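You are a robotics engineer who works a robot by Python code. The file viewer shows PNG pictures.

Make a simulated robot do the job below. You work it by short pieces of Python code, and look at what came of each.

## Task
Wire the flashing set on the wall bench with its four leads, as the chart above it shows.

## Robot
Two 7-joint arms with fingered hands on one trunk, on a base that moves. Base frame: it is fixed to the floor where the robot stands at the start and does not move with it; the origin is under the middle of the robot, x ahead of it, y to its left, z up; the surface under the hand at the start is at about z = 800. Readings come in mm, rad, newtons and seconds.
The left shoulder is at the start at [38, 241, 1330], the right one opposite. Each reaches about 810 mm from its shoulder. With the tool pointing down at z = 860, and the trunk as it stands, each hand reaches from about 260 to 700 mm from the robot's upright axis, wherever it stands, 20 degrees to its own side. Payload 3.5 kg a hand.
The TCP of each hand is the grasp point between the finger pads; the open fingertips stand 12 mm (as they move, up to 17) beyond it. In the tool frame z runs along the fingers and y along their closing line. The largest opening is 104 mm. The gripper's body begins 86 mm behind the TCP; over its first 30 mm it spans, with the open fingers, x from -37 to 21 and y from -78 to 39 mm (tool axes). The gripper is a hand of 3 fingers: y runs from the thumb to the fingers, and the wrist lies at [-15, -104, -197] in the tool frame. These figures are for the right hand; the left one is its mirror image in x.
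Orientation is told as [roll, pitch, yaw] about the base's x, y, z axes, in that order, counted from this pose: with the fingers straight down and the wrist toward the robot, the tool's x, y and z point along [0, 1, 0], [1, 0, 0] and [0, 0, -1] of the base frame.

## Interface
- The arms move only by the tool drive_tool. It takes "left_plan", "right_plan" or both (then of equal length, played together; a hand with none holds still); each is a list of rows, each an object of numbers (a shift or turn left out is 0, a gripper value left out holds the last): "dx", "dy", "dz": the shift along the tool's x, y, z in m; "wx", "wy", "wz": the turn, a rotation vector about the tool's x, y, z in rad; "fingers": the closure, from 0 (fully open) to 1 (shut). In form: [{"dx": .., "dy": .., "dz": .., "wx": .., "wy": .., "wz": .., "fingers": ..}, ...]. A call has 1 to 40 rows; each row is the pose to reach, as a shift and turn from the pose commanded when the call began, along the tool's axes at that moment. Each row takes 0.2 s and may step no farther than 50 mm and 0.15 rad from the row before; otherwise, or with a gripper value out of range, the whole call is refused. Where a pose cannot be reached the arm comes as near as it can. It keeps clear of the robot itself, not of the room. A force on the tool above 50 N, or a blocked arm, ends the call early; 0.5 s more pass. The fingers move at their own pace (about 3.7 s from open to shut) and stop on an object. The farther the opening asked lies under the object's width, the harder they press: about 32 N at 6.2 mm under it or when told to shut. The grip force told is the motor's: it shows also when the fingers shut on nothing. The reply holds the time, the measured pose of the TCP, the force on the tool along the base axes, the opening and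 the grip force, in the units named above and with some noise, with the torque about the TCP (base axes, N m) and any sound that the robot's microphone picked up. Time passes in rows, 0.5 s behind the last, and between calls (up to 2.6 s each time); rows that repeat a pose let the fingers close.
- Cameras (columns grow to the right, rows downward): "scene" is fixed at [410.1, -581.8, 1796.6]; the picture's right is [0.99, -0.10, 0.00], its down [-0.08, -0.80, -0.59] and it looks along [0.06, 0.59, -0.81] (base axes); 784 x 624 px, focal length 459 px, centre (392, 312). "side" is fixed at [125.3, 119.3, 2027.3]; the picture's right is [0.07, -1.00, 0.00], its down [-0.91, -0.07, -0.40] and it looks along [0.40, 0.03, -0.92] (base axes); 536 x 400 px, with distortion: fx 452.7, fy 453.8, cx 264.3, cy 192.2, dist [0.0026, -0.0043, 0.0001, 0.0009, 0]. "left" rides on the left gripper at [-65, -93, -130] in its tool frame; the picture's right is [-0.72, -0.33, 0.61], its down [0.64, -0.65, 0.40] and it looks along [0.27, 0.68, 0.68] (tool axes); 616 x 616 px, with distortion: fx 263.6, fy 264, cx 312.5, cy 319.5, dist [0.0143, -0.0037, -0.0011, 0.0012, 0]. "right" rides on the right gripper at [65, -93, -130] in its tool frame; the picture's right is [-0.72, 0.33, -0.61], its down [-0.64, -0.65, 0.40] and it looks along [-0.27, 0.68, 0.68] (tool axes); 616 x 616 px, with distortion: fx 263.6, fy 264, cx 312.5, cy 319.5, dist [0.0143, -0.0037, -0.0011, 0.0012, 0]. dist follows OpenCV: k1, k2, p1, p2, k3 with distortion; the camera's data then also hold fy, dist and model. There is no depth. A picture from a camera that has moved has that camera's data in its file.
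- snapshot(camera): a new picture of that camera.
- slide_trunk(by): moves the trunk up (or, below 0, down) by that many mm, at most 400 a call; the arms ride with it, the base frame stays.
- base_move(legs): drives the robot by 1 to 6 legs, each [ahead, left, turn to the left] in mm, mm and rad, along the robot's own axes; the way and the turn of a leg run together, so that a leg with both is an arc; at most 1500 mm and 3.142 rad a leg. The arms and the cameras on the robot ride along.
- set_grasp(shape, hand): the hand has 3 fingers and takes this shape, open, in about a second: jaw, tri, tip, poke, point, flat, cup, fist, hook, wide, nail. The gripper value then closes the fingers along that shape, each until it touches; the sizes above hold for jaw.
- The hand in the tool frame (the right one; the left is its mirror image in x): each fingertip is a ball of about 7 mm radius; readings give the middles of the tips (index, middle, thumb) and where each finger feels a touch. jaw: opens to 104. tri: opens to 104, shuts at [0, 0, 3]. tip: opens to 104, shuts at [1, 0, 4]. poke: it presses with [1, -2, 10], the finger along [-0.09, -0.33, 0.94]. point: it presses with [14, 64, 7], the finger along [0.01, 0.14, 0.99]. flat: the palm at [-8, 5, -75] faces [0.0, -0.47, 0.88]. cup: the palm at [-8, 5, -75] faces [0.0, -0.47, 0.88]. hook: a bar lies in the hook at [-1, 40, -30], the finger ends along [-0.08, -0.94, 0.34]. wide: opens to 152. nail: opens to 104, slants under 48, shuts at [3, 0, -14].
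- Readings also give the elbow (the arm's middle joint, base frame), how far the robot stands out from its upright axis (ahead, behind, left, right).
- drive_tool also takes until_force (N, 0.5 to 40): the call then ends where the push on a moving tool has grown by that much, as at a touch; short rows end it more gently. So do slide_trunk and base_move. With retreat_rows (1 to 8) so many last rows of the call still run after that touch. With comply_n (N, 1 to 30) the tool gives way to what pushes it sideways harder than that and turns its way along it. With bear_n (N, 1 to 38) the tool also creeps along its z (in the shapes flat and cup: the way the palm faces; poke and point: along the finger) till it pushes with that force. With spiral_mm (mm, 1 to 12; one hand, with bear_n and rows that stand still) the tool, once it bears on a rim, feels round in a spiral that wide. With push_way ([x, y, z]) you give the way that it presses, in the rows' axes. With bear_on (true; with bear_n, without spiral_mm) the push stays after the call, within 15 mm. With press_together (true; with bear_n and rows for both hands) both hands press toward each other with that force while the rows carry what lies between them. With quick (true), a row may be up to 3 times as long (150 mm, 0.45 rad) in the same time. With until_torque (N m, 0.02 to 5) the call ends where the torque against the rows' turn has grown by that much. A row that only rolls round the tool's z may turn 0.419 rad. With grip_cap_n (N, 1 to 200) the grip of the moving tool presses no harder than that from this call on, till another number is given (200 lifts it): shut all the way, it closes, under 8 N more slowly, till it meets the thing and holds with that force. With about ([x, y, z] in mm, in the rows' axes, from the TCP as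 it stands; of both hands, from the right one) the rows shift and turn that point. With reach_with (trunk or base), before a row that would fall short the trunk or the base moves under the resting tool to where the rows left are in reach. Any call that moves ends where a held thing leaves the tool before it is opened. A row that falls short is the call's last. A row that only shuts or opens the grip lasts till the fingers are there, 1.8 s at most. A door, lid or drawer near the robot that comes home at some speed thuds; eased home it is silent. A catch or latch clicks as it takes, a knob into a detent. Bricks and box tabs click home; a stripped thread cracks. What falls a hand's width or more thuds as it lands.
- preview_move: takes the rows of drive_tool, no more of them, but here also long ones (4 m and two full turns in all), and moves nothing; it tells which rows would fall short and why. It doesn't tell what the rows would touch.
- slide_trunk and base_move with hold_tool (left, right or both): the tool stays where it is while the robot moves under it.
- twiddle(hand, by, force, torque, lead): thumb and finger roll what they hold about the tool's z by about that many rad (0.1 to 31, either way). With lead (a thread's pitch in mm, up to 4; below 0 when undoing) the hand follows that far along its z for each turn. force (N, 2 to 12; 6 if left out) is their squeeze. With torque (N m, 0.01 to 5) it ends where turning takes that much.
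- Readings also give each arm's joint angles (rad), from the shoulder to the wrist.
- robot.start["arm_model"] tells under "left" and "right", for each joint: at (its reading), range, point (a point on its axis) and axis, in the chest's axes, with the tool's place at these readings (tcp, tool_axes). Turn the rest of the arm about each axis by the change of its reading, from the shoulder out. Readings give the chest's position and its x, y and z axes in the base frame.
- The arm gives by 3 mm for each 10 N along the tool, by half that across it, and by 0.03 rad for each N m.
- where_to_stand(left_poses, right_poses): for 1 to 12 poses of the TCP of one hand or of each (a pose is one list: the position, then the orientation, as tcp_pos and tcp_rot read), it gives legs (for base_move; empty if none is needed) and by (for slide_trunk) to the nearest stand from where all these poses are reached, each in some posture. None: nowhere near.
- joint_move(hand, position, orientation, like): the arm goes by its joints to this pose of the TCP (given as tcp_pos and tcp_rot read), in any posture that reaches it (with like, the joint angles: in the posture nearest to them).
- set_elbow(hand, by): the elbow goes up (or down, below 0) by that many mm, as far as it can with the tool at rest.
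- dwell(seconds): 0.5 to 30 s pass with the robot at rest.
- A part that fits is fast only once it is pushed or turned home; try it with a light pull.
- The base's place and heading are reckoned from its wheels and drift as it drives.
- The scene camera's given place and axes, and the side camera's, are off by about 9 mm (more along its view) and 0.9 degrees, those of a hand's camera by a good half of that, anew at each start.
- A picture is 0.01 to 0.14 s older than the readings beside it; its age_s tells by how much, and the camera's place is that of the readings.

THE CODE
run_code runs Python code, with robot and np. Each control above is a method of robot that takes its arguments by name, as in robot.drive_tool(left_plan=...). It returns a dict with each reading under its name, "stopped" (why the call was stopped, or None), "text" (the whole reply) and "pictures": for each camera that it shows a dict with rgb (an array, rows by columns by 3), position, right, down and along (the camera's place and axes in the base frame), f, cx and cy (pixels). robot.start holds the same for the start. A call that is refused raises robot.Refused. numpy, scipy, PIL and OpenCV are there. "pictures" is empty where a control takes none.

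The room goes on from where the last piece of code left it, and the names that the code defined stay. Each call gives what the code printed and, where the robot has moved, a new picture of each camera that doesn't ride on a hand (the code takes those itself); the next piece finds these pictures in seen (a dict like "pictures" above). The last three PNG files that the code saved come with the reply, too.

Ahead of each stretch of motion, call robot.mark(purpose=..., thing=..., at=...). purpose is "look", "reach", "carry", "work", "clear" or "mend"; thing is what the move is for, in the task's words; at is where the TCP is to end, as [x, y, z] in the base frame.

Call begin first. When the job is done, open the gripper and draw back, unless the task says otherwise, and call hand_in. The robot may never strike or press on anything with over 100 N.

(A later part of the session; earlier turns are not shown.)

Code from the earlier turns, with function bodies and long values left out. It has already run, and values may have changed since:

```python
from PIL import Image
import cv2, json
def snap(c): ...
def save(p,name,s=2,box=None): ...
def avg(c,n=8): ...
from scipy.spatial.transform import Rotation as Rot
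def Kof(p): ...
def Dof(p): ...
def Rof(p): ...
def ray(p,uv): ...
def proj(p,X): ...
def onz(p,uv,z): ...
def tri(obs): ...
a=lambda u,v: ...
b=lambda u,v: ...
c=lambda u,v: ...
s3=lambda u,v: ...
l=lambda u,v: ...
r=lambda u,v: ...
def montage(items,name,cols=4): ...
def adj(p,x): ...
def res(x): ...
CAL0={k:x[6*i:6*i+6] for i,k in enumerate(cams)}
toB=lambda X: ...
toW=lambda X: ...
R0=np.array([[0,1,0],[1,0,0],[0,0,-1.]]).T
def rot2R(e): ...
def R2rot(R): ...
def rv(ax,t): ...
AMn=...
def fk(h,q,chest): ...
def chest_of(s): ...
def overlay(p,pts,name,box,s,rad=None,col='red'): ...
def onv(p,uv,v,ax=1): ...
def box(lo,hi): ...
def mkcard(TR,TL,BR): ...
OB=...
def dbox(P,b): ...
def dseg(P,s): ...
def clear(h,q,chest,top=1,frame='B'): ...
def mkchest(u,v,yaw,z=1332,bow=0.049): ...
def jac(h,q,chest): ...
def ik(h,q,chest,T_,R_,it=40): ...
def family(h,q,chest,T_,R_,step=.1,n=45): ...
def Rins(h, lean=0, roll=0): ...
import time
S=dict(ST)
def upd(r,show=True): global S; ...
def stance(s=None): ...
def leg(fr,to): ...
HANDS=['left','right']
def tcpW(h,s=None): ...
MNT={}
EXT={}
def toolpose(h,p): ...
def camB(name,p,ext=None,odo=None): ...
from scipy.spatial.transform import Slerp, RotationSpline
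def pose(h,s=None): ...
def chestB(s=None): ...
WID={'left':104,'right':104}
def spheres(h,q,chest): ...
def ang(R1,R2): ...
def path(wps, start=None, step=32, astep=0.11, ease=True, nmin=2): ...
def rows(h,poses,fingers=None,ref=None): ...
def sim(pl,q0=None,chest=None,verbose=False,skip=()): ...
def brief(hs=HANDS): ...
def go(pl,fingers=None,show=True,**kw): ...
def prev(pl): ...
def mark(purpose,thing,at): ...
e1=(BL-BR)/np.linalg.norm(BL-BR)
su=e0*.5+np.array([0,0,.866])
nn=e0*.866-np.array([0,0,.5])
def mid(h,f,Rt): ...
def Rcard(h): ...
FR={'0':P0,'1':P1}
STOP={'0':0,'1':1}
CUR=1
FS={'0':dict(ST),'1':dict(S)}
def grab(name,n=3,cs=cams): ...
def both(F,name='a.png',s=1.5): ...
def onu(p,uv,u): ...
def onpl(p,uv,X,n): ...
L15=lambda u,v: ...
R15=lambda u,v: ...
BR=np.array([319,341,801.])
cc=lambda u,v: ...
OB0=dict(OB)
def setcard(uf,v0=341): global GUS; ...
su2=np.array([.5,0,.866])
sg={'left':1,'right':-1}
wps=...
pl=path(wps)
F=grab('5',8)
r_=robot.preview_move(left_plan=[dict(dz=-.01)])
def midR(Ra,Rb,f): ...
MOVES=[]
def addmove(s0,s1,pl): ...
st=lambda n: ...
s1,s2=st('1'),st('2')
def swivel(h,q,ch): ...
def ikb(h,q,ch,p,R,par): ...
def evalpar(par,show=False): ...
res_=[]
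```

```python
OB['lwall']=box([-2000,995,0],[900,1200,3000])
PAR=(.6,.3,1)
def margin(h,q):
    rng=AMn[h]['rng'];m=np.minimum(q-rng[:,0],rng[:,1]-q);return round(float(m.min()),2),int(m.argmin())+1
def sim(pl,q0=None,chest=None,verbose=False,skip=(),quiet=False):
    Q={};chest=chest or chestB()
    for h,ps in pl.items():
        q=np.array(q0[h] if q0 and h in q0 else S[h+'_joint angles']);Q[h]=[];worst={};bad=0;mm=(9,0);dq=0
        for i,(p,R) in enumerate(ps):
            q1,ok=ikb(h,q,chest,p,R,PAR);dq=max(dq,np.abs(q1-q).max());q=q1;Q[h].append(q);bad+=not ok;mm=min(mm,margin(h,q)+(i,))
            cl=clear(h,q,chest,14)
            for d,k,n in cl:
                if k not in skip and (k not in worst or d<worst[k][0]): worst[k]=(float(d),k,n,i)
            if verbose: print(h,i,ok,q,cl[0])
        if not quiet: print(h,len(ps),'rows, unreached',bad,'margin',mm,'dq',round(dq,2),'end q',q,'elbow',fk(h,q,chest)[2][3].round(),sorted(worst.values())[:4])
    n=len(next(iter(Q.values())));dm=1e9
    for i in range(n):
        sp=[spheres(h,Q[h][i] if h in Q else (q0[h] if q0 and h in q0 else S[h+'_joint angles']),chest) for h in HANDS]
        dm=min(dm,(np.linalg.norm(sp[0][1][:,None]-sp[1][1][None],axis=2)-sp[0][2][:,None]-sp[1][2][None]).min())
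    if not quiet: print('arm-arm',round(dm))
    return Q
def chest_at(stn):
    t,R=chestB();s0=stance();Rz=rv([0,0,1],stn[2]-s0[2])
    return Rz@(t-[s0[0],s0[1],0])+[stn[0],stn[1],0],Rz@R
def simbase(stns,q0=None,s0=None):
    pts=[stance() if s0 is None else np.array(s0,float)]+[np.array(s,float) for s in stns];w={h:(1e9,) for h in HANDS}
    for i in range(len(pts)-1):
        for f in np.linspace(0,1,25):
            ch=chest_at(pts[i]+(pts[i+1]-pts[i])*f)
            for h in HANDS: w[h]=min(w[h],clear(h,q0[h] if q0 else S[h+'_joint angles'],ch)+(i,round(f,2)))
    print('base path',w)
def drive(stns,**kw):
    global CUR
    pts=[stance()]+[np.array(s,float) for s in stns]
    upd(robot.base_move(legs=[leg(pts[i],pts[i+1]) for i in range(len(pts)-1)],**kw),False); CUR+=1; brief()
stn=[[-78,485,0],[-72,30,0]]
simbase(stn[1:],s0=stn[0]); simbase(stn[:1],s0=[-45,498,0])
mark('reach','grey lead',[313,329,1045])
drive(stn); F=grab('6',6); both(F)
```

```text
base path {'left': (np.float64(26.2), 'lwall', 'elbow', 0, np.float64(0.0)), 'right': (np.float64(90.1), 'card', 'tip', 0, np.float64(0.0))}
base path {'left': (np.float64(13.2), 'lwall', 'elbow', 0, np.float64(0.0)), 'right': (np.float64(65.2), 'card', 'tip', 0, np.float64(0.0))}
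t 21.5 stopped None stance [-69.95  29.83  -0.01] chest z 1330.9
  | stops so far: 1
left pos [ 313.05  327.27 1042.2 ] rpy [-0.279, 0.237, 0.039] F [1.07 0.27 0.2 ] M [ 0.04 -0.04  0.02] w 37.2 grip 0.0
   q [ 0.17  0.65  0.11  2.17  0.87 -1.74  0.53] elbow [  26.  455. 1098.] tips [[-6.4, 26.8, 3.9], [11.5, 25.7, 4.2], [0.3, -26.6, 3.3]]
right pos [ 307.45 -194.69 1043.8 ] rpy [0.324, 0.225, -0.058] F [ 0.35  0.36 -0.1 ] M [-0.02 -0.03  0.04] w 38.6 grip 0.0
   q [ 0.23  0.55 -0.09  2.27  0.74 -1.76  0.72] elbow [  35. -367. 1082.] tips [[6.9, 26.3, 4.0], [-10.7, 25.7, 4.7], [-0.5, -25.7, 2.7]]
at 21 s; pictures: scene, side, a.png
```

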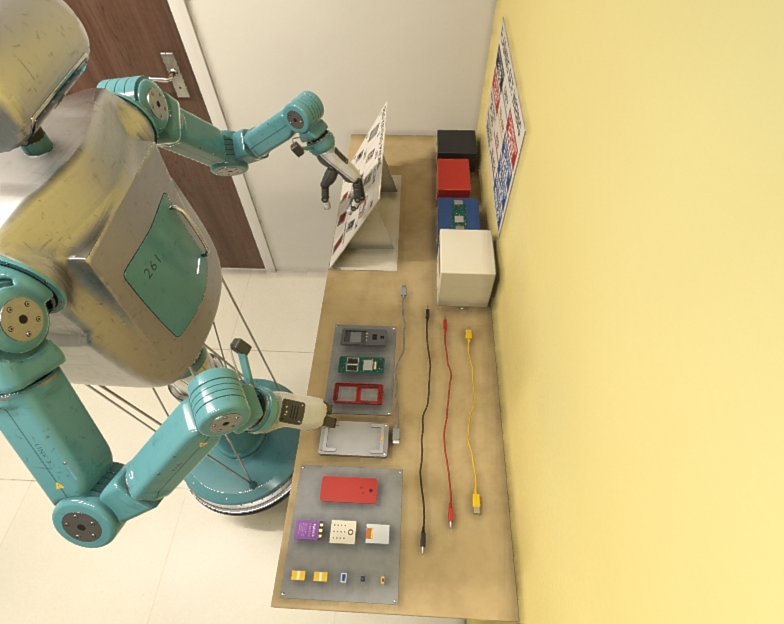

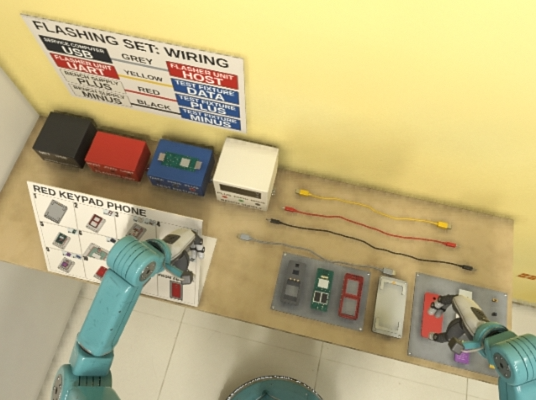

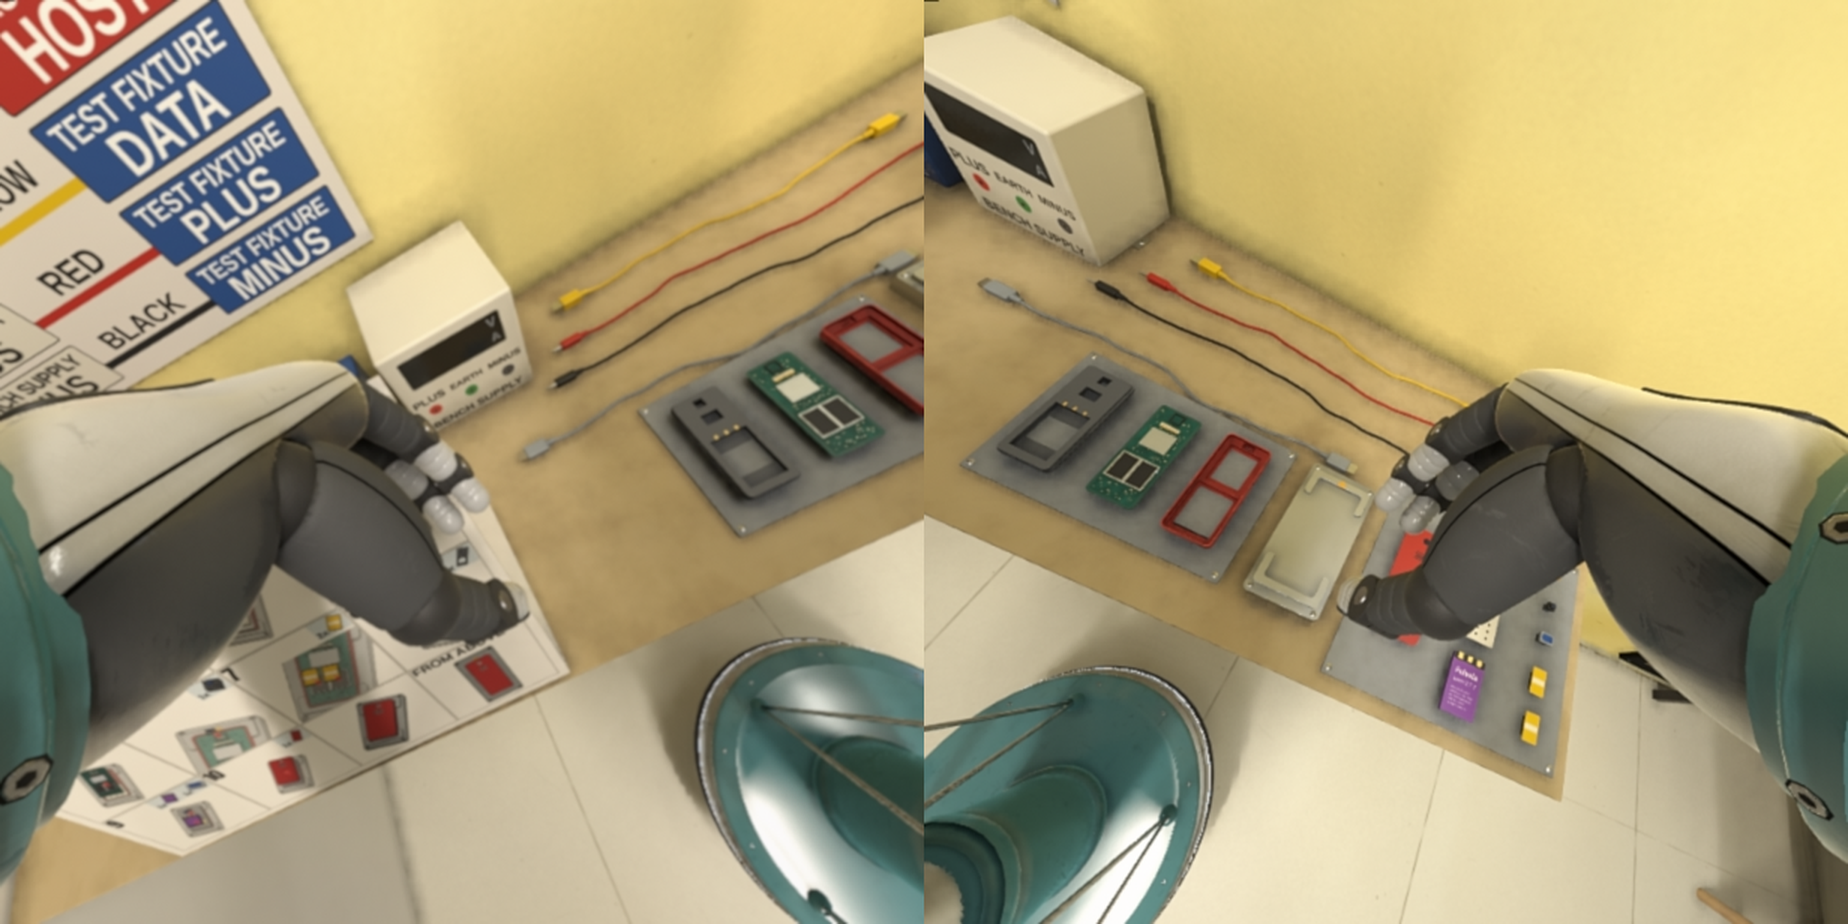

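```python
cl=camB('left',F['left']);cr=camB('right',F['right'])
for n_,(ul,ur) in dict(gA=((538,448),(997,290)),gB=((896,263),(1339,463)),s1=((646,412),(1095,357)),s2=((860,301),(1289,457)),s4=((743,529),(971,462)),plus=((435,409),(981,181)),minus=((508,370),(1064,225))).items():
    print(n_,tri([(cl,L15(*ul)),(cr,R15(*ur))]))
print('cardBR',onz(cl,L15(570,673),800))
def Rpick(h,yaw=0,lean=0):
    return rv([0,0,1],yaw)@rv([0,0,1],-np.pi/2 if h=='right' else np.pi/2)@Rins(h,lean)
LEAN={'left':-.2,'right':0.}
wps={'left':[([370,265,1010],mid('left',.6,Rpick('left',0,-.2))),([477,258,880],Rpick('left',0,-.2))],'right':[([390,-165,985],mid('right',.6,R0)),([477,-132,880],R0)]}
pl=path(wps);Q=sim(pl);prev(pl)
sim(path({'left':[([477,262,808],Rpick('left',0,-.2))],'right':[([477,-132,808],R0)]},start={h:pl[h][-1] for h in HANDS}),{h:Q[h][-1] for h in HANDS});
```

```text
gA (array([475.06, 259.19, 804.88]), [array([0.1, 0.2]), array([ 0.1, -0.2])])
gB (array([ 471.33, -144.28,  799.47]), [array([-0.3, -0.7]), array([-0.3,  0.6])])
s1 (array([456.21, 140.01, 798.5 ]), [array([-0.4, -0.7]), array([-0.4,  0.7])])
s2 (array([451.94, -91.6 , 798.1 ]), [array([0., 0.]), array([ 0., -0.])])
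s4 (array([307.28, 141.74, 799.94]), [array([-0.5, -0.6]), array([-0.6,  0.6])])
plus (array([571.84, 342.55, 835.71]), [array([0.1, 0.1]), array([ 0. , -0.2])])
minus (array([568.8 , 245.39, 836.65]), [array([-0.1, -0.2]), array([-0.1,  0.3])])
cardBR [261.77 337.78 800.  ]
left 11 rows, unreached 0 margin (0.28, 6, 0) dq 0.15 end q [ 0.53  0.35 -0.63  1.41  0.05 -1.16  0.54] elbow [ 122.  358. 1085.] [(28.2, 'card', 'fing', 0), (40.3, 'psu', 'fing', 10), (73.0, 'table', 'ttip', 10), (95.2, 'gus', 'fing', 0)]
right 11 rows, unreached 0 margin (0.27, 4, 0) dq 0.11 end q [ 0.53  0.25 -0.6   1.38  0.13 -1.1   0.57] elbow [ 121. -271. 1078.] [(73.0, 'table', 'ttip', 10), (178.4, 'wall', 'fing', 10), (338.5, 'psu', 'cam', 10), (386.0, 'card', 'cam', 10)]
arm-arm 191
every row is in reach
left fingertips at the last pose, as now bent (base frame): [[536.0, 170.0, 876.0], [539.0, 187.0, 879.0], [485.0, 184.0, 878.0]]
right fingertips at the last pose, as now bent (base frame): [[476.0, -204.0, 875.0], [474.0, -221.0, 875.0], [424.0, -202.0, 876.0]]
left 5 rows, unreached 0 margin (0.68, 2, 4) dq 0.09 end q [ 0.52  0.28 -0.65  1.13 -0.02 -0.91  0.59] elbow [ 122.  338. 1079.] [(1.0, 'table', 'ttip', 4), (40.3, 'psu', 'fing', 0), (52.0, 'card', 'fore', 4), (132.6, 'gus', 'fore', 3)]
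right 5 rows, unreached 0 margin (0.59, 2, 4) dq 0.09 end q [ 0.53  0.19 -0.62  1.09  0.07 -0.84  0.59] elbow [ 122. -251. 1075.] [(1.0, 'table', 'ttip', 4), (178.4, 'wall', 'fing', 0), (329.7, 'psu', 'cam', 4), (386.0, 'card', 'cam', 0)]
arm-arm 191
at 21 s; pictures: scene, side
```

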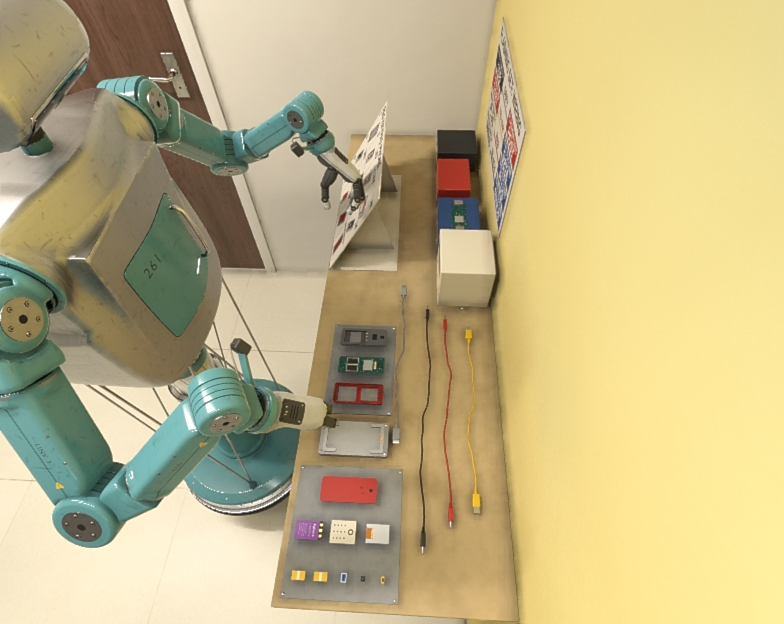

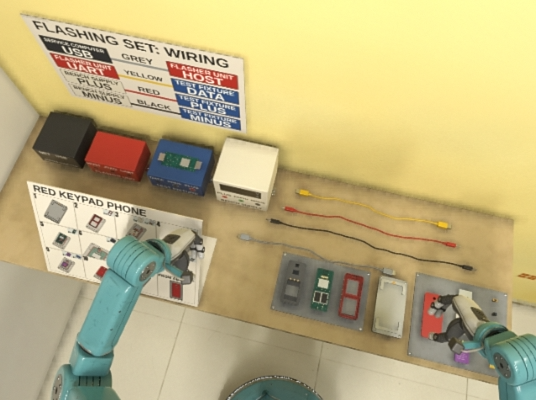

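```python
wps={'left':[([360,255,1015],mid('left',.7,Rpick('left',0,-.08))),([475,250,872],Rpick('left',0,-.08))],'right':[([390,-165,985],mid('right',.6,R0)),([475,-136,872],R0)]}
pl=path(wps);Q=sim(pl)
mark('reach','grey lead',pl['left'][-1][0])
go(pl,.66);F=grab('7',10);both(F)
cl=camB('left',F['left']);cr=camB('right',F['right'])
montage([(F['left'],proj(cl,[475,259,804]),45,8),(F['right'],proj(cr,[471,-143,804]),45,8)],'b.png')
print(proj(cl,[475,259,804]),proj(cr,[471,-143,804]))
```

```text
left 12 rows, unreached 0 margin (0.28, 6, 0) dq 0.15 end q [ 0.49  0.35 -0.56  1.4   0.14 -1.08  0.51] elbow [ 113.  359. 1080.] [(29.9, 'card', 'fing', 0), (42.3, 'psu', 'fing', 11), (65.0, 'table', 'ttip', 11), (96.4, 'gus', 'fing', 0)]
right 12 rows, unreached 0 margin (0.27, 4, 0) dq 0.1 end q [ 0.52  0.26 -0.6   1.36  0.13 -1.07  0.57] elbow [ 118. -272. 1077.] [(65.0, 'table', 'ttip', 11), (180.4, 'wall', 'fing', 11), (341.1, 'psu', 'cam', 11), (390.0, 'card', 'cam', 11)]
arm-arm 201
t 24.3 stopped None stance [-69.9   29.54  -0.01] chest z 1330.9
  | left joints allow a turn about the tool's z of: [1.396, -1.571]
  | right joints allow a turn about the tool's z of: [1.396, -1.396]
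  | stops so far: 1
left pos [475.51 250.17 872.3 ] rpy [0.077, 0.0, 0.0] F [-1.05 -0.37 -1.2 ] M [0.03 0.01 0.02] w 35.5 grip 0.0
   q [ 0.49  0.34 -0.53  1.4   0.14 -1.08  0.49] elbow [ 112.  357. 1078.] tips [[-6.4, 24.4, 4.1], [11.6, 23.8, 3.9], [0.2, -25.4, 2.9]]
right pos [ 476.24 -135.24  872.  ] rpy [-0.002, 0.005, -0.002] F [-0.44  0.23 -0.7 ] M [ 0.01  0.03 -0.01] w 36.7 grip 0.1
   q [ 0.52  0.24 -0.58  1.36  0.12 -1.08  0.55] elbow [ 119. -267. 1076.] tips [[6.1, 24.7, 4.4], [-10.8, 24.0, 2.4], [-0.2, -24.7, 2.9]]
[372.02 396.2 ] [257.91 398.3 ]
at 24 s; pictures: scene, side, a.png, b.png
```

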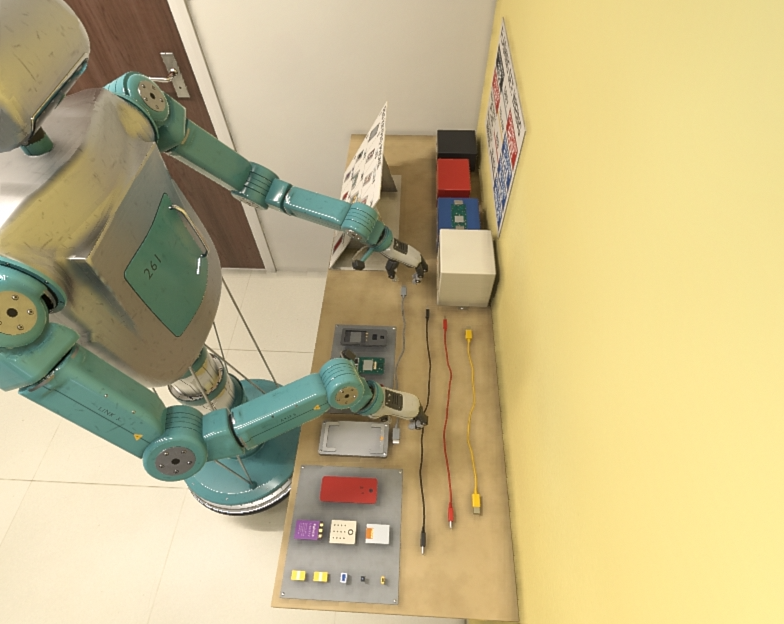

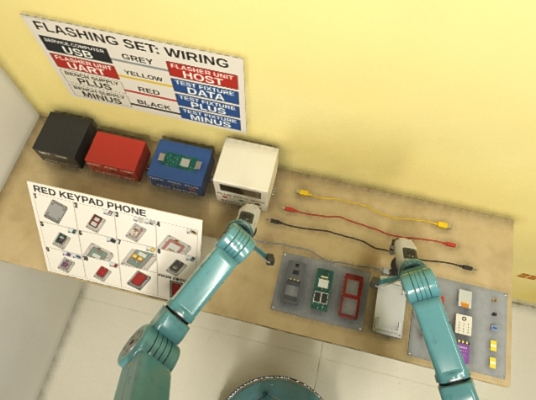

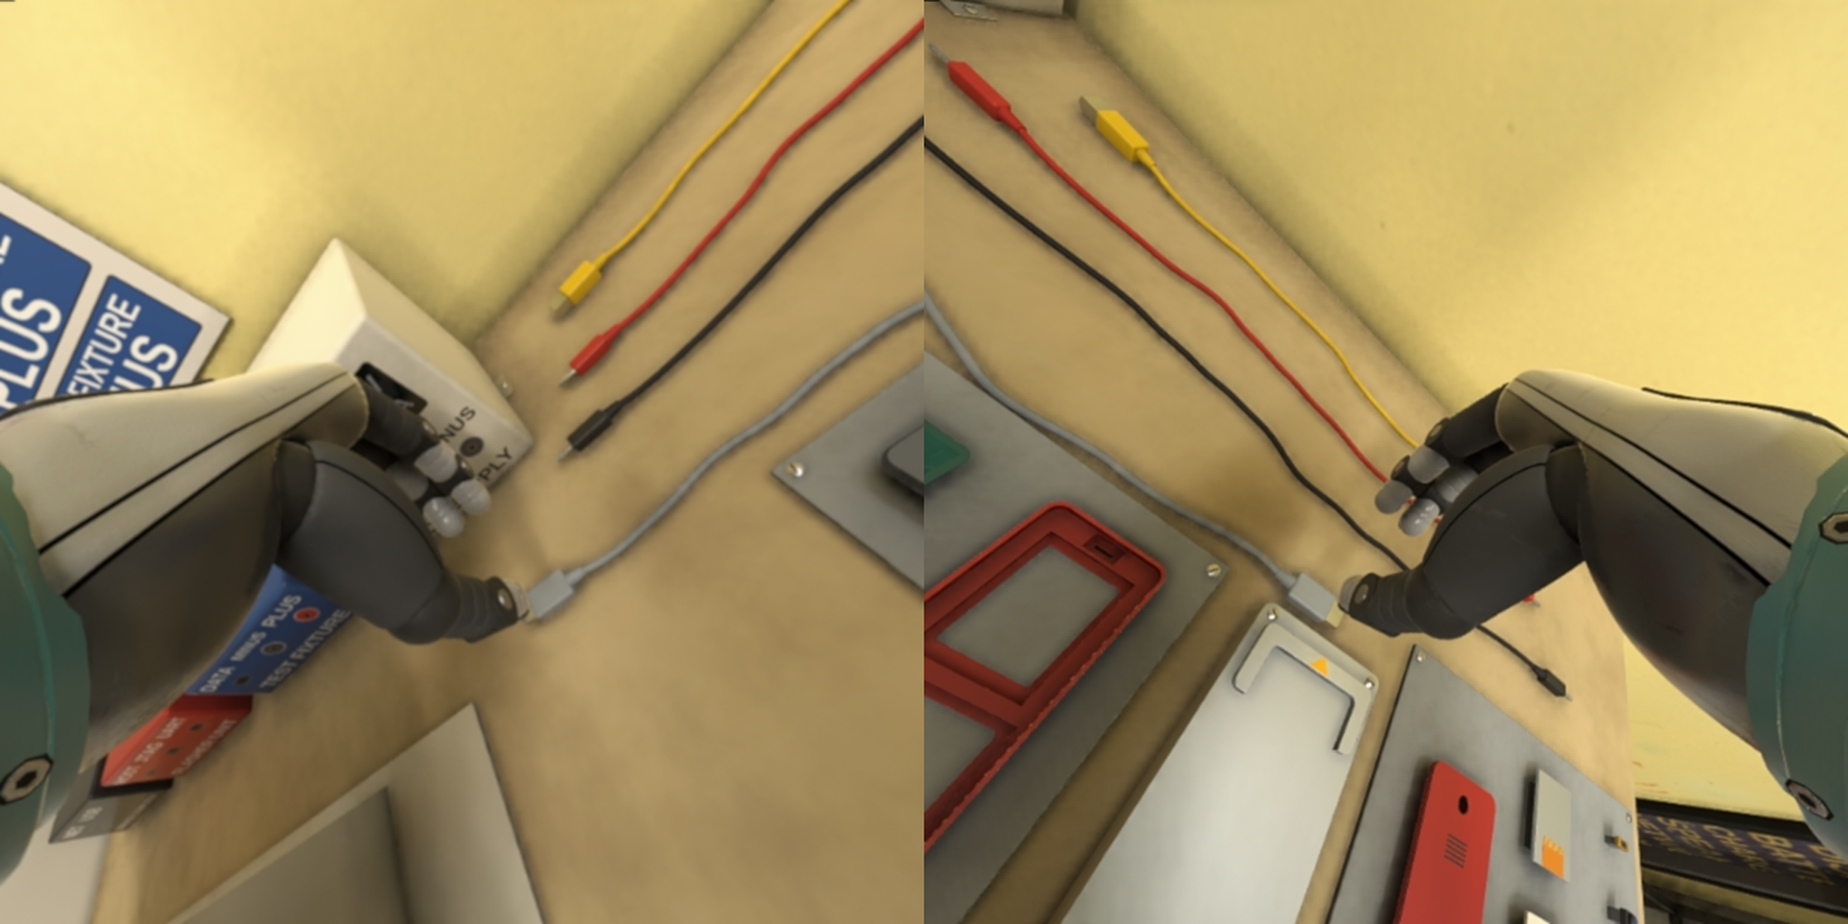

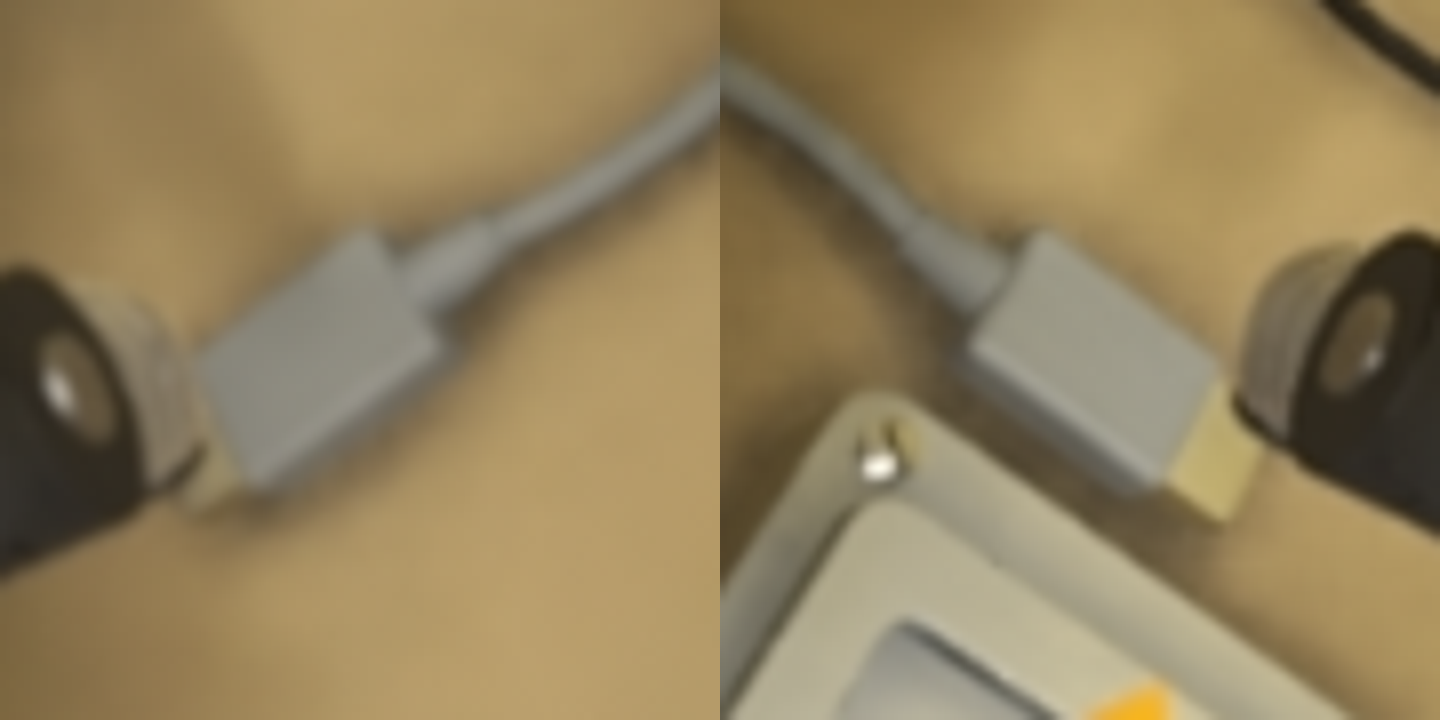

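```python
from scipy.sparse import lil_matrix
from scipy.ndimage import map_coordinates, gaussian_filter
ODO={0:np.zeros(3),1:np.array([0,1.5,0.]),2:np.array([1.5,6,0.005])}; DLT={}
def fcam(fn,cn,ext=None,odo=None,dlt=None,local=False):
    q=camB(cn,FR[fn][cn],ext)
    if cn in HANDS:
        pos=q['position'];R=np.array([q['right'],q['down'],q['along']])
        d=DLT.get((fn,cn)) if dlt is None else dlt
        if d is not None:
            T=toB(toolpose(cn,FR[fn][cn])[0]);Rd=Rot.from_rotvec(d[3:]).as_matrix(); pos=T+Rd@(pos-T)+d[:3];R=R@Rd.T
        if not local:
            o=ODO.get(STOP[fn],ODO[max(ODO)]) if odo is None else odo; Rz=rv([0,0,1],o[2]); c0=np.array([500,200,0.])
            pos=Rz@(pos-c0)+c0+[o[0],o[1],0];R=R@Rz.T
        q['position']=pos;q['right'],q['down'],q['along']=R
    return q
def rect(cam,X,ex,ey,hx,hy,res,img=None,order=1):
    xs=np.arange(-hx,hx+1e-6,res);ys=np.arange(-hy,hy+1e-6,res);gx,gy=np.meshgrid(xs,ys)
    uv=proj(cam,np.array(X)+gx.reshape(-1,1)*np.array(ex)+gy.reshape(-1,1)*np.array(ey)).astype(np.float32)
    im=cam['rgb'] if img is None else img
    return cv2.remap(im,uv[:,0].reshape(gx.shape),uv[:,1].reshape(gx.shape),cv2.INTER_CUBIC if order==3 else cv2.INTER_LINEAR,borderValue=0)
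MASK={}
ml=np.ones((616,616),np.uint8); cv2.fillPoly(ml,[np.array([(0,268),(140,248),(225,235),(250,250),(315,290),(335,335),(305,365),(385,430),(385,485),(320,470),(185,385),(60,520),(0,605)],np.int32)],0)
MASK['left']=ml; MASK['right']=np.roll(ml[:,::-1],12,1).copy(); MASK['right'][:,:14]=1
EV=np.array([0,-1,0.]);EZ=np.array([0,0,-1.]);EU=np.array([-1,0,0.])
LM={}
allf=None
for v in np.arange(410,840,60):
    for z in np.arange(975,1260,55): LM[f'ch{v}_{z}']=dict(X=np.array([709,v,z*1.]),ex=EV,ey=EZ,h=(26,22),fr=None)
for nm,v in dict(pPLUS=349,EARTH=300.5,pMINUS=252,bPLUS=443,bMINUS=494,DATA=545,UART=634,JTAG=683,HOST=733,USB=830,NET=880).items():
    LM['lab'+nm]=dict(X=np.array([569.5,v,857.]),ex=EV,ey=EZ,h=(19,9),fr=None)
    LM[nm]=dict(X=np.array([569.5,v,836.]),ex=EV,ey=EZ,h=(13,11),fr=None)
for v in (275,325,470,515,660,710,835,880): LM[f'nm{v}']=dict(X=np.array([569.5,v,812.]),ex=EV,ey=EZ,h=(22,9),fr=None)
LM['VA']=dict(X=np.array([569.5,250,902.]),ex=EV,ey=EZ,h=(15,24),fr=None)
LM['disp']=dict(X=np.array([569.5,355,902.]),ex=EV,ey=EZ,h=(12,26),fr=None)
for t1 in (50,150,260,370):
    for t2 in (45,130,215,275):
        LM[f'ca{t1}_{t2}']=dict(X=BR+[0,1.5,0]+e1*t1+su*t2-nn*4,ex=-e1,ey=-su,h=(30,24),fr=['0','1','2'])
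        LM[f'cb{t1}_{t2}']=dict(X=np.array([256,342+t1,803])+su2*t2,ex=EV,ey=-su2,h=(30,24),fr='after')
c6=fcam('6','right')
for nm,uv,z in [('pcbw',(1160,440),809),('pcbk',(1130,468),809),('tri',(1342,484),812),('bat',(1465,680),812)]:
    LM[nm]=dict(X=onz(c6,R15(*uv),z),ex=EV,ey=EU,h=(20,20) if nm!='tri' else (10,6),fr=None)
LM['bpcb']=dict(X=onz(fcam('5','left'),L15(726,219),880),ex=EV,ey=EU,h=(20,15),fr=None)
def pxscale(cam,L):
    u0,u1,u2=proj(cam,[L['X'],L['X']+L['ex'],L['X']+L['ey']]); return np.linalg.svd(np.array([u1-u0,u2-u0]))[1]
def match(srch=8,frames=None,keep=None):
    OBSA=dict(keep or {})
    FC={(fn,cn):fcam(fn,cn) for fn in FR for cn in FR[fn] if cn in HANDS or (fn=='5' and cn=='side')}
    for k,L in LM.items():
        nrm=np.cross(L['ey'],L['ex']); vs=[]
        for (fn,cn),cam in FC.items():
            if L['fr']=='after':
                if fn in ('0','1','2','3','4'): continue
            elif L['fr'] and fn not in L['fr']: continue
            d=cam['position']-L['X']
            if d@nrm/np.linalg.norm(d)<.25: continue
            hx,hy=L['h'];uv=proj(cam,[L['X']+a_*hx*L['ex']+b_*hy*L['ey'] for a_ in(-1,0,1) for b_ in(-1,0,1)])
            H_,W_=cam['rgb'].shape[:2]
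            if uv.min()<3 or uv[:,0].max()>W_-4 or uv[:,1].max()>H_-4: continue
            if cn in HANDS and not MASK[cn][uv[:,1].astype(int),uv[:,0].astype(int)].all(): continue
            if not k.startswith(('ca','cb')):
                cb=OB0['card'] if fn in('0','1','2','3') else OB['card']
                if min(dbox(np.linspace(L['X']+a_*hx*L['ex']+b_*hy*L['ey']+nrm*3,cam['position'],150),bx).min() for a_ in(-1,1) for b_ in(-1,1) for bx in ([cb,OB['psu']] if k.startswith('ch') else [cb]))<2: continue
            vs.append((pxscale(cam,L)[1],fn,cn))
        if len(vs)<2: continue
        vs.sort(reverse=True)
        if 'ref' not in L: L['ref']=vs[0][1:]; L['uv']=proj(FC[L['ref']],L['X'])
        rc=FC[L['ref']]; X=onpl(rc,L['uv'],L['X'],nrm); rs=.5 if hx<25 else 1.
        tp=rect(rc,X,L['ex'],L['ey'],hx,hy,rs,order=3).astype(np.float32)
        if tp.std((0,1)).max()<4: continue
        OBSA[(k,)+L['ref']]=L['uv']
        for sc_,fn,cn in vs:
            if (fn,cn)==L['ref'] or sc_<.2 or (frames and fn not in frames and k in {o[0] for o in (keep or {})}): continue
            cam=FC[(fn,cn)]
            im=rect(cam,X,L['ex'],L['ey'],hx+srch,hy+srch,rs,order=3).astype(np.float32)
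            cc_=cv2.matchTemplate(im,tp,cv2.TM_CCOEFF_NORMED); iy,ix=np.unravel_index(cc_.argmax(),cc_.shape)
            if cc_.max()<.8 or not(0<iy<cc_.shape[0]-1 and 0<ix<cc_.shape[1]-1): continue
            p_=cc_[iy-1:iy+2,ix-1:ix+2].astype(float); g=np.array([p_[1,2]-p_[1,0],p_[2,1]-p_[0,1]])/2
            Hh=np.array([[p_[1,2]+p_[1,0]-2*p_[1,1],(p_[2,2]+p_[0,0]-p_[0,2]-p_[2,0])/4],[0,p_[2,1]+p_[0,1]-2*p_[1,1]]]);Hh[1,0]=Hh[0,1]
            ev=np.linalg.eigvalsh(-Hh)
            if ev[0]<.12*ev[1]: continue
            o=(np.array([ix,iy])-np.linalg.solve(Hh,g))*rs-srch
            OBSA[(k,fn,cn)]=proj(cam,X+o[0]*L['ex']+o[1]*L['ey'])
    return OBSA
TIPOBS=[]
def ba(OBSA,sp=.4,sr=.001,show=True):
    from collections import Counter,defaultdict
    cnt=Counter(k for k,_,_ in OBSA); ks=[k for k in LM if cnt[k]>=2]; ki={k:i for i,k in enumerate(ks)}
    byv=defaultdict(list)
    for (k,fn,cn),uv in OBSA.items():
        if k in ki: byv[(fn,cn)].append((ki[k],uv))
    views=list(byv); hv=[v for v in views if v[1] in HANDS]; stops=sorted({STOP[v[0]] for v in hv}-{0})
    oS=18;oD=oS+3*len(stops);oX=oD+6*len(hv)
    x0=np.r_[EXT['left'],EXT['right'],CAL0['side'],np.ravel([ODO.get(s,ODO[max(ODO)]) for s in stops]),np.ravel([DLT.get(v,np.zeros(6)) for v in hv]),np.ravel([LM[k]['X'] for k in ks])]
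    eo={'left':0,'right':6,'side':12}
    def cidx(v):
        ix=list(range(eo[v[1]],eo[v[1]]+6))
        if v[1] in HANDS:
            ix+=list(range(oD+6*hv.index(v),oD+6*hv.index(v)+6))
            if STOP[v[0]]: ix+=list(range(oS+3*stops.index(STOP[v[0]]),oS+3*stops.index(STOP[v[0]])+3))
        return np.array(ix)
    mk=lambda v,p:fcam(v[0],v[1],p[:6],p[12:15] if len(p)>12 else np.zeros(3),p[6:12] if len(p)>6 else None)
    sig=np.r_[[3]*3,[.006]*3,[3]*3,[.006]*3,[6]*3,[.009]*3,[30,30,.03]*len(stops),([sp]*3+[sr]*3)*len(hv),[15]*(3*len(ks))]
    mu=np.r_[np.zeros(oX),x0[oX:]]; x=x0.copy(); eps=np.array(([1e-3]*3+[1e-6]*3)*2+[1e-3,1e-3,1e-6])
    for it in range(10):
        H=np.diag(1/sig**2);g=(x-mu)/sig**2;E={}
        for v in views:
            ci=cidx(v);ids=np.array([i for i,_ in byv[v]]);uv=np.array([u for _,u in byv[v]]);X=x[oX:].reshape(-1,3)[ids]
            cam=mk(v,x[ci]);p0=np.atleast_2d(proj(cam,X));e=p0-uv;E[v]=np.linalg.norm(e,axis=1)
            Jc=np.stack([(np.atleast_2d(proj(mk(v,x[ci]+np.eye(len(ci))[j]*eps[j]),X))-p0)/eps[j] for j in range(len(ci))],2)
            Jx=np.stack([(np.atleast_2d(proj(cam,X+np.eye(3)[j]*1e-3))-p0)/1e-3 for j in range(3)],2)
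            w=1/(1+(E[v]/(3 if it<2 else 1 if it<4 else .4))**2)/.2**2
            for n_,i in enumerate(ids):
                ii=np.r_[ci,oX+3*i+np.arange(3)];J=np.hstack([Jc[n_],Jx[n_]]);H[np.ix_(ii,ii)]+=w[n_]*J.T@J;g[ii]+=w[n_]*J.T@e[n_]
        x-=np.linalg.solve(H,g)
    sd_=np.sqrt(np.diag(np.linalg.inv(H)))
    EXT['left']=x[:6];EXT['right']=x[6:12]
    for i,s in enumerate(stops): ODO[s]=x[oS+3*i:oS+3*i+3]
    for i,v in enumerate(hv): DLT[v]=x[oD+6*i:oD+6*i+6]
    for k,i in ki.items(): LM[k]['X']=x[oX+3*i:oX+3*i+3]
    allE=np.concatenate(list(E.values())); print('n',len(allE),'median',np.median(allE).round(3),'>1px',(allE>1).sum())
    for h in HANDS: print(h,EXT[h][:3],np.degrees(EXT[h][3:]),'+-',sd_[eo[h]:eo[h]+3],np.degrees(sd_[eo[h]+3:eo[h]+6]))
    print({s:(ODO[s]*[1,1,1000]).round(1).tolist() for s in ODO})
    if show:
        for v in hv:
            if show is True or v[0] in show: print(v,len(E[v]),np.median(E[v]).round(2),DLT[v][:3],DLT[v][3:]*1000)
    return cnt
t0=time.time()
OA=match(9);ba(OA,show=False);OA=match(4);cnt=ba(OA)
for k in LM:
    if cnt[k]>=2 and not k.startswith(('ch','ca','cb')): print(k,cnt[k],LM[k]['X'])
print(time.time()-t0)
```

```text
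n 191 median 0.049 >1px 0
left [ 4.93 -0.7  -0.2 ] [ 0.26 -0.12 -0.27] +- [0.67 0.87 0.81] [0.09 0.06 0.09]
right [-1.36 -6.63 -3.15] [-0.07 -0.63 -0.04] +- [0.68 0.93 0.81] [0.09 0.06 0.09]
{0: [0.0, 0.0, 0.0], 1: [0.0, -0.3, 5.9], 2: [-0.4, 4.9, 9.3]}
n 140 median 0.045 >1px 0
left [ 5.   -1.37  0.53] [ 0.19 -0.13 -0.3 ] +- [0.7  0.9  0.86] [0.09 0.06 0.1 ]
right [-1.08 -7.   -2.47] [-0.11 -0.63 -0.08] +- [0.7  0.93 0.89] [0.09 0.06 0.09]
{0: [0.0, 0.0, 0.0], 1: [-0.4, -0.8, 6.1], 2: [-0.4, 4.8, 9.4]}
('5', 'right') 14 0.04 [ 0.08 -0.16 -0.7 ] [-0.08  1.07 -0.32]
('6', 'left') 19 0.05 [ 0.29 -0.04 -0.09] [-0.24 -0.23  0.04]
('1', 'left') 17 0.04 [-0.33 -0.1   0.18] [-0.7  -0.2  -0.81]
('1', 'right') 22 0.03 [-0.34 -0.05  0.32] [-0.45 -0.2   1.14]
('0', 'left') 9 0.06 [-0.2   0.18 -0.05] [0.56 0.63 0.11]
('5', 'left') 6 0.05 [ 0.05  0.04 -0.18] [0.63 0.34 0.21]
('4', 'right') 10 0.04 [0.02 0.05 0.28] [-0.25 -0.37  0.09]
('3', 'right') 9 0.06 [0.06 0.43 0.38] [ 0.12 -0.36  0.42]
('2', 'right') 12 0.06 [ 0.1  -0.24 -0.13] [-0.09  0.47 -0.5 ]
('6', 'right') 7 0.05 [-0.08  0.01  0.15] [ 0.75 -0.23 -0.27]
('0', 'right') 6 0.07 [ 0.23 -0.18 -0.05] [-0.29 -0.42 -0.45]
('2', 'left') 4 0.05 [0.35 0.03 0.03] [ 0.04 -0.42  0.21]
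('7', 'left') 1 0.1 [-0.21  0.03 -0.15] [-0.4   0.13  0.58]
('4', 'left') 2 0.04 [-0.01 -0.09 -0.  ] [-0.    0.01 -0.14]
('3', 'left') 2 0.03 [0.01 0.09 0.  ] [ 0.   -0.01  0.09]
labpPLUS 3 [561.92 348.22 862.  ]
pPLUS 5 [562.17 348.3  840.97]
labEARTH 3 [562.13 300.28 862.04]
EARTH 6 [562.23 300.22 841.14]
labpMINUS 4 [562.15 252.44 862.22]
pMINUS 7 [562.15 252.45 841.46]
JTAG 2 [560.68 684.09 841.04]
labUSB 2 [567.27 831.04 853.09]
labNET 2 [567.22 882.49 852.55]
nm275 5 [562.15 275.17 817.62]
nm325 5 [562.16 324.62 817.4 ]
VA 6 [562.22 250.37 906.59]
disp 3 [562.56 354.17 906.08]
pcbw 6 [396.71  29.2  815.3 ]
pcbk 2 [356.36  35.56 816.77]
bpcb 2 [621.09 476.19 877.12]
1.5796568393707275
at 24 s; pictures: none, as the robot has not moved
```

```python
def tcam(h,fn,ext=None):
    e=EXT[h] if ext is None else ext; q=dict(FR[fn][h]); q['position']=MNT[h][0]+e[:3]; q['right'],q['down'],q['along']=MNT[h][1]@Rot.from_rotvec(e[3:6]).as_matrix().T; return q
ims=[]
for fn in ('1','7'):
    row=[]
    for h in HANDS:
        tips=np.array(FS[fn][h+'_fingertips'])
        bx=(260,280,400,490) if h=='left' else (230,280,370,490)
        row.append(np.array(overlay(tcam(h,fn),list(tips),None,bx,5,[7]*3)))
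        print(fn,h,proj(tcam(h,fn),tips).round(1).tolist())
    Image.fromarray(np.hstack(row)).save('a.png' if fn=='1' else 'b.png')
for fn in FR:
    for h in HANDS:
        T,R=toolpose(h,FR[fn][h]);T2,R2=tcpW(h,FS[fn]);T3,R3=fk(h,FS[fn][h+'_joint angles'],chest_of(FS[fn]))[:2]
        print(fn,h,(T-T2),Rot.from_matrix(R@R2.T).as_rotvec()*1000,'fk',T3-T,Rot.from_matrix(R3@R.T).as_rotvec()*1000)
```

```text
1 left [[302.0, 303.6], [287.2, 317.0], [362.6, 456.8]]
1 right [[323.4, 305.1], [337.6, 317.9], [265.3, 450.9]]
7 left [[318.0, 333.4], [300.0, 349.4], [337.6, 399.2]]
7 right [[308.9, 333.5], [326.5, 347.5], [290.6, 395.1]]
0 left [-0.11 -0.66 -0.14] [ 0.25 -1.09 -0.65] fk [1.65 0.33 1.26] [ 2.06 -1.58 -0.8 ]
0 right [-0.44  0.41 -0.04] [-0.07 -0.61  0.27] fk [ 0.97 -0.22  0.49] [-0.73  2.1  -0.9 ]
1 left [ 0.25  0.86 -0.52] [-0.07  1.12  0.65] fk [ 0.07 -0.03  1.66] [ 1.81 -2.92 -2.31]
1 right [ 0.34  0.37 -1.07] [ 0.17  0.6  -0.27] fk [-1.19  0.2   1.23] [0.16 2.05 0.41]
2 left [-0.03  1.2  -0.89] [-0.38  3.27 -1.21] fk [ 0.21 -1.08  0.81] [ 1.42 -4.46  0.46]
2 right [-0.39  0.32 -1.85] [-0.8  -1.69 -1.43] fk [-0.65 -0.63  1.64] [1.43 1.54 1.04]
3 left [0.21 0.37 0.44] [-1.67  0.57 -0.52] fk [-0.54 -0.26  0.04] [ 1.28 -2.57  0.43]
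3 right [ 0.18 -0.29 -2.07] [-1.49  1.1  -0.29] fk [-0.89  1.52  2.15] [1.22 0.35 1.94]
4 left [-1.25  1.25  0.7 ] [-2.47  2.15  1.92] fk [ 0.84 -1.64  0.4 ] [ 0.93 -3.64 -0.55]
4 right [-0.38  0.02 -1.81] [ 1.08 -1.96 -3.18] fk [-1.09  0.02  2.05] [-0.67 -0.54  2.02]
5 left [-0.92  1.95 -1.61] [-1.08 -0.03 -0.26] fk [-0.59 -1.6   0.54] [ 1.79  0.94 -0.26]
5 right [0.11 0.76 0.12] [1.13 0.63 0.06] fk [-0.64 -0.41  0.24] [0.6  1.97 0.08]
6 left [-1.26  0.8   1.61] [-1.35  0.75  0.75] fk [ 1.23 -0.95 -0.16] [-0.3  -2.27 -0.82]
6 right [ 0.14 -0.52 -1.42] [-1.32 -0.23 -0.43] fk [0.05 0.75 0.7 ] [2.19 1.06 1.12]
7 left [1.76 2.85 0.68] [-1.28  1.56  0.53] fk [-1.06 -0.9  -1.08] [ 3.41 -0.89  0.17]
7 right [-0.85 -1.18 -0.02] [-0.03 -2.62  0.81] fk [0.15 1.66 0.29] [ 1.39  2.22 -0.24]
at 24 s; pictures: a.png, b.png
```

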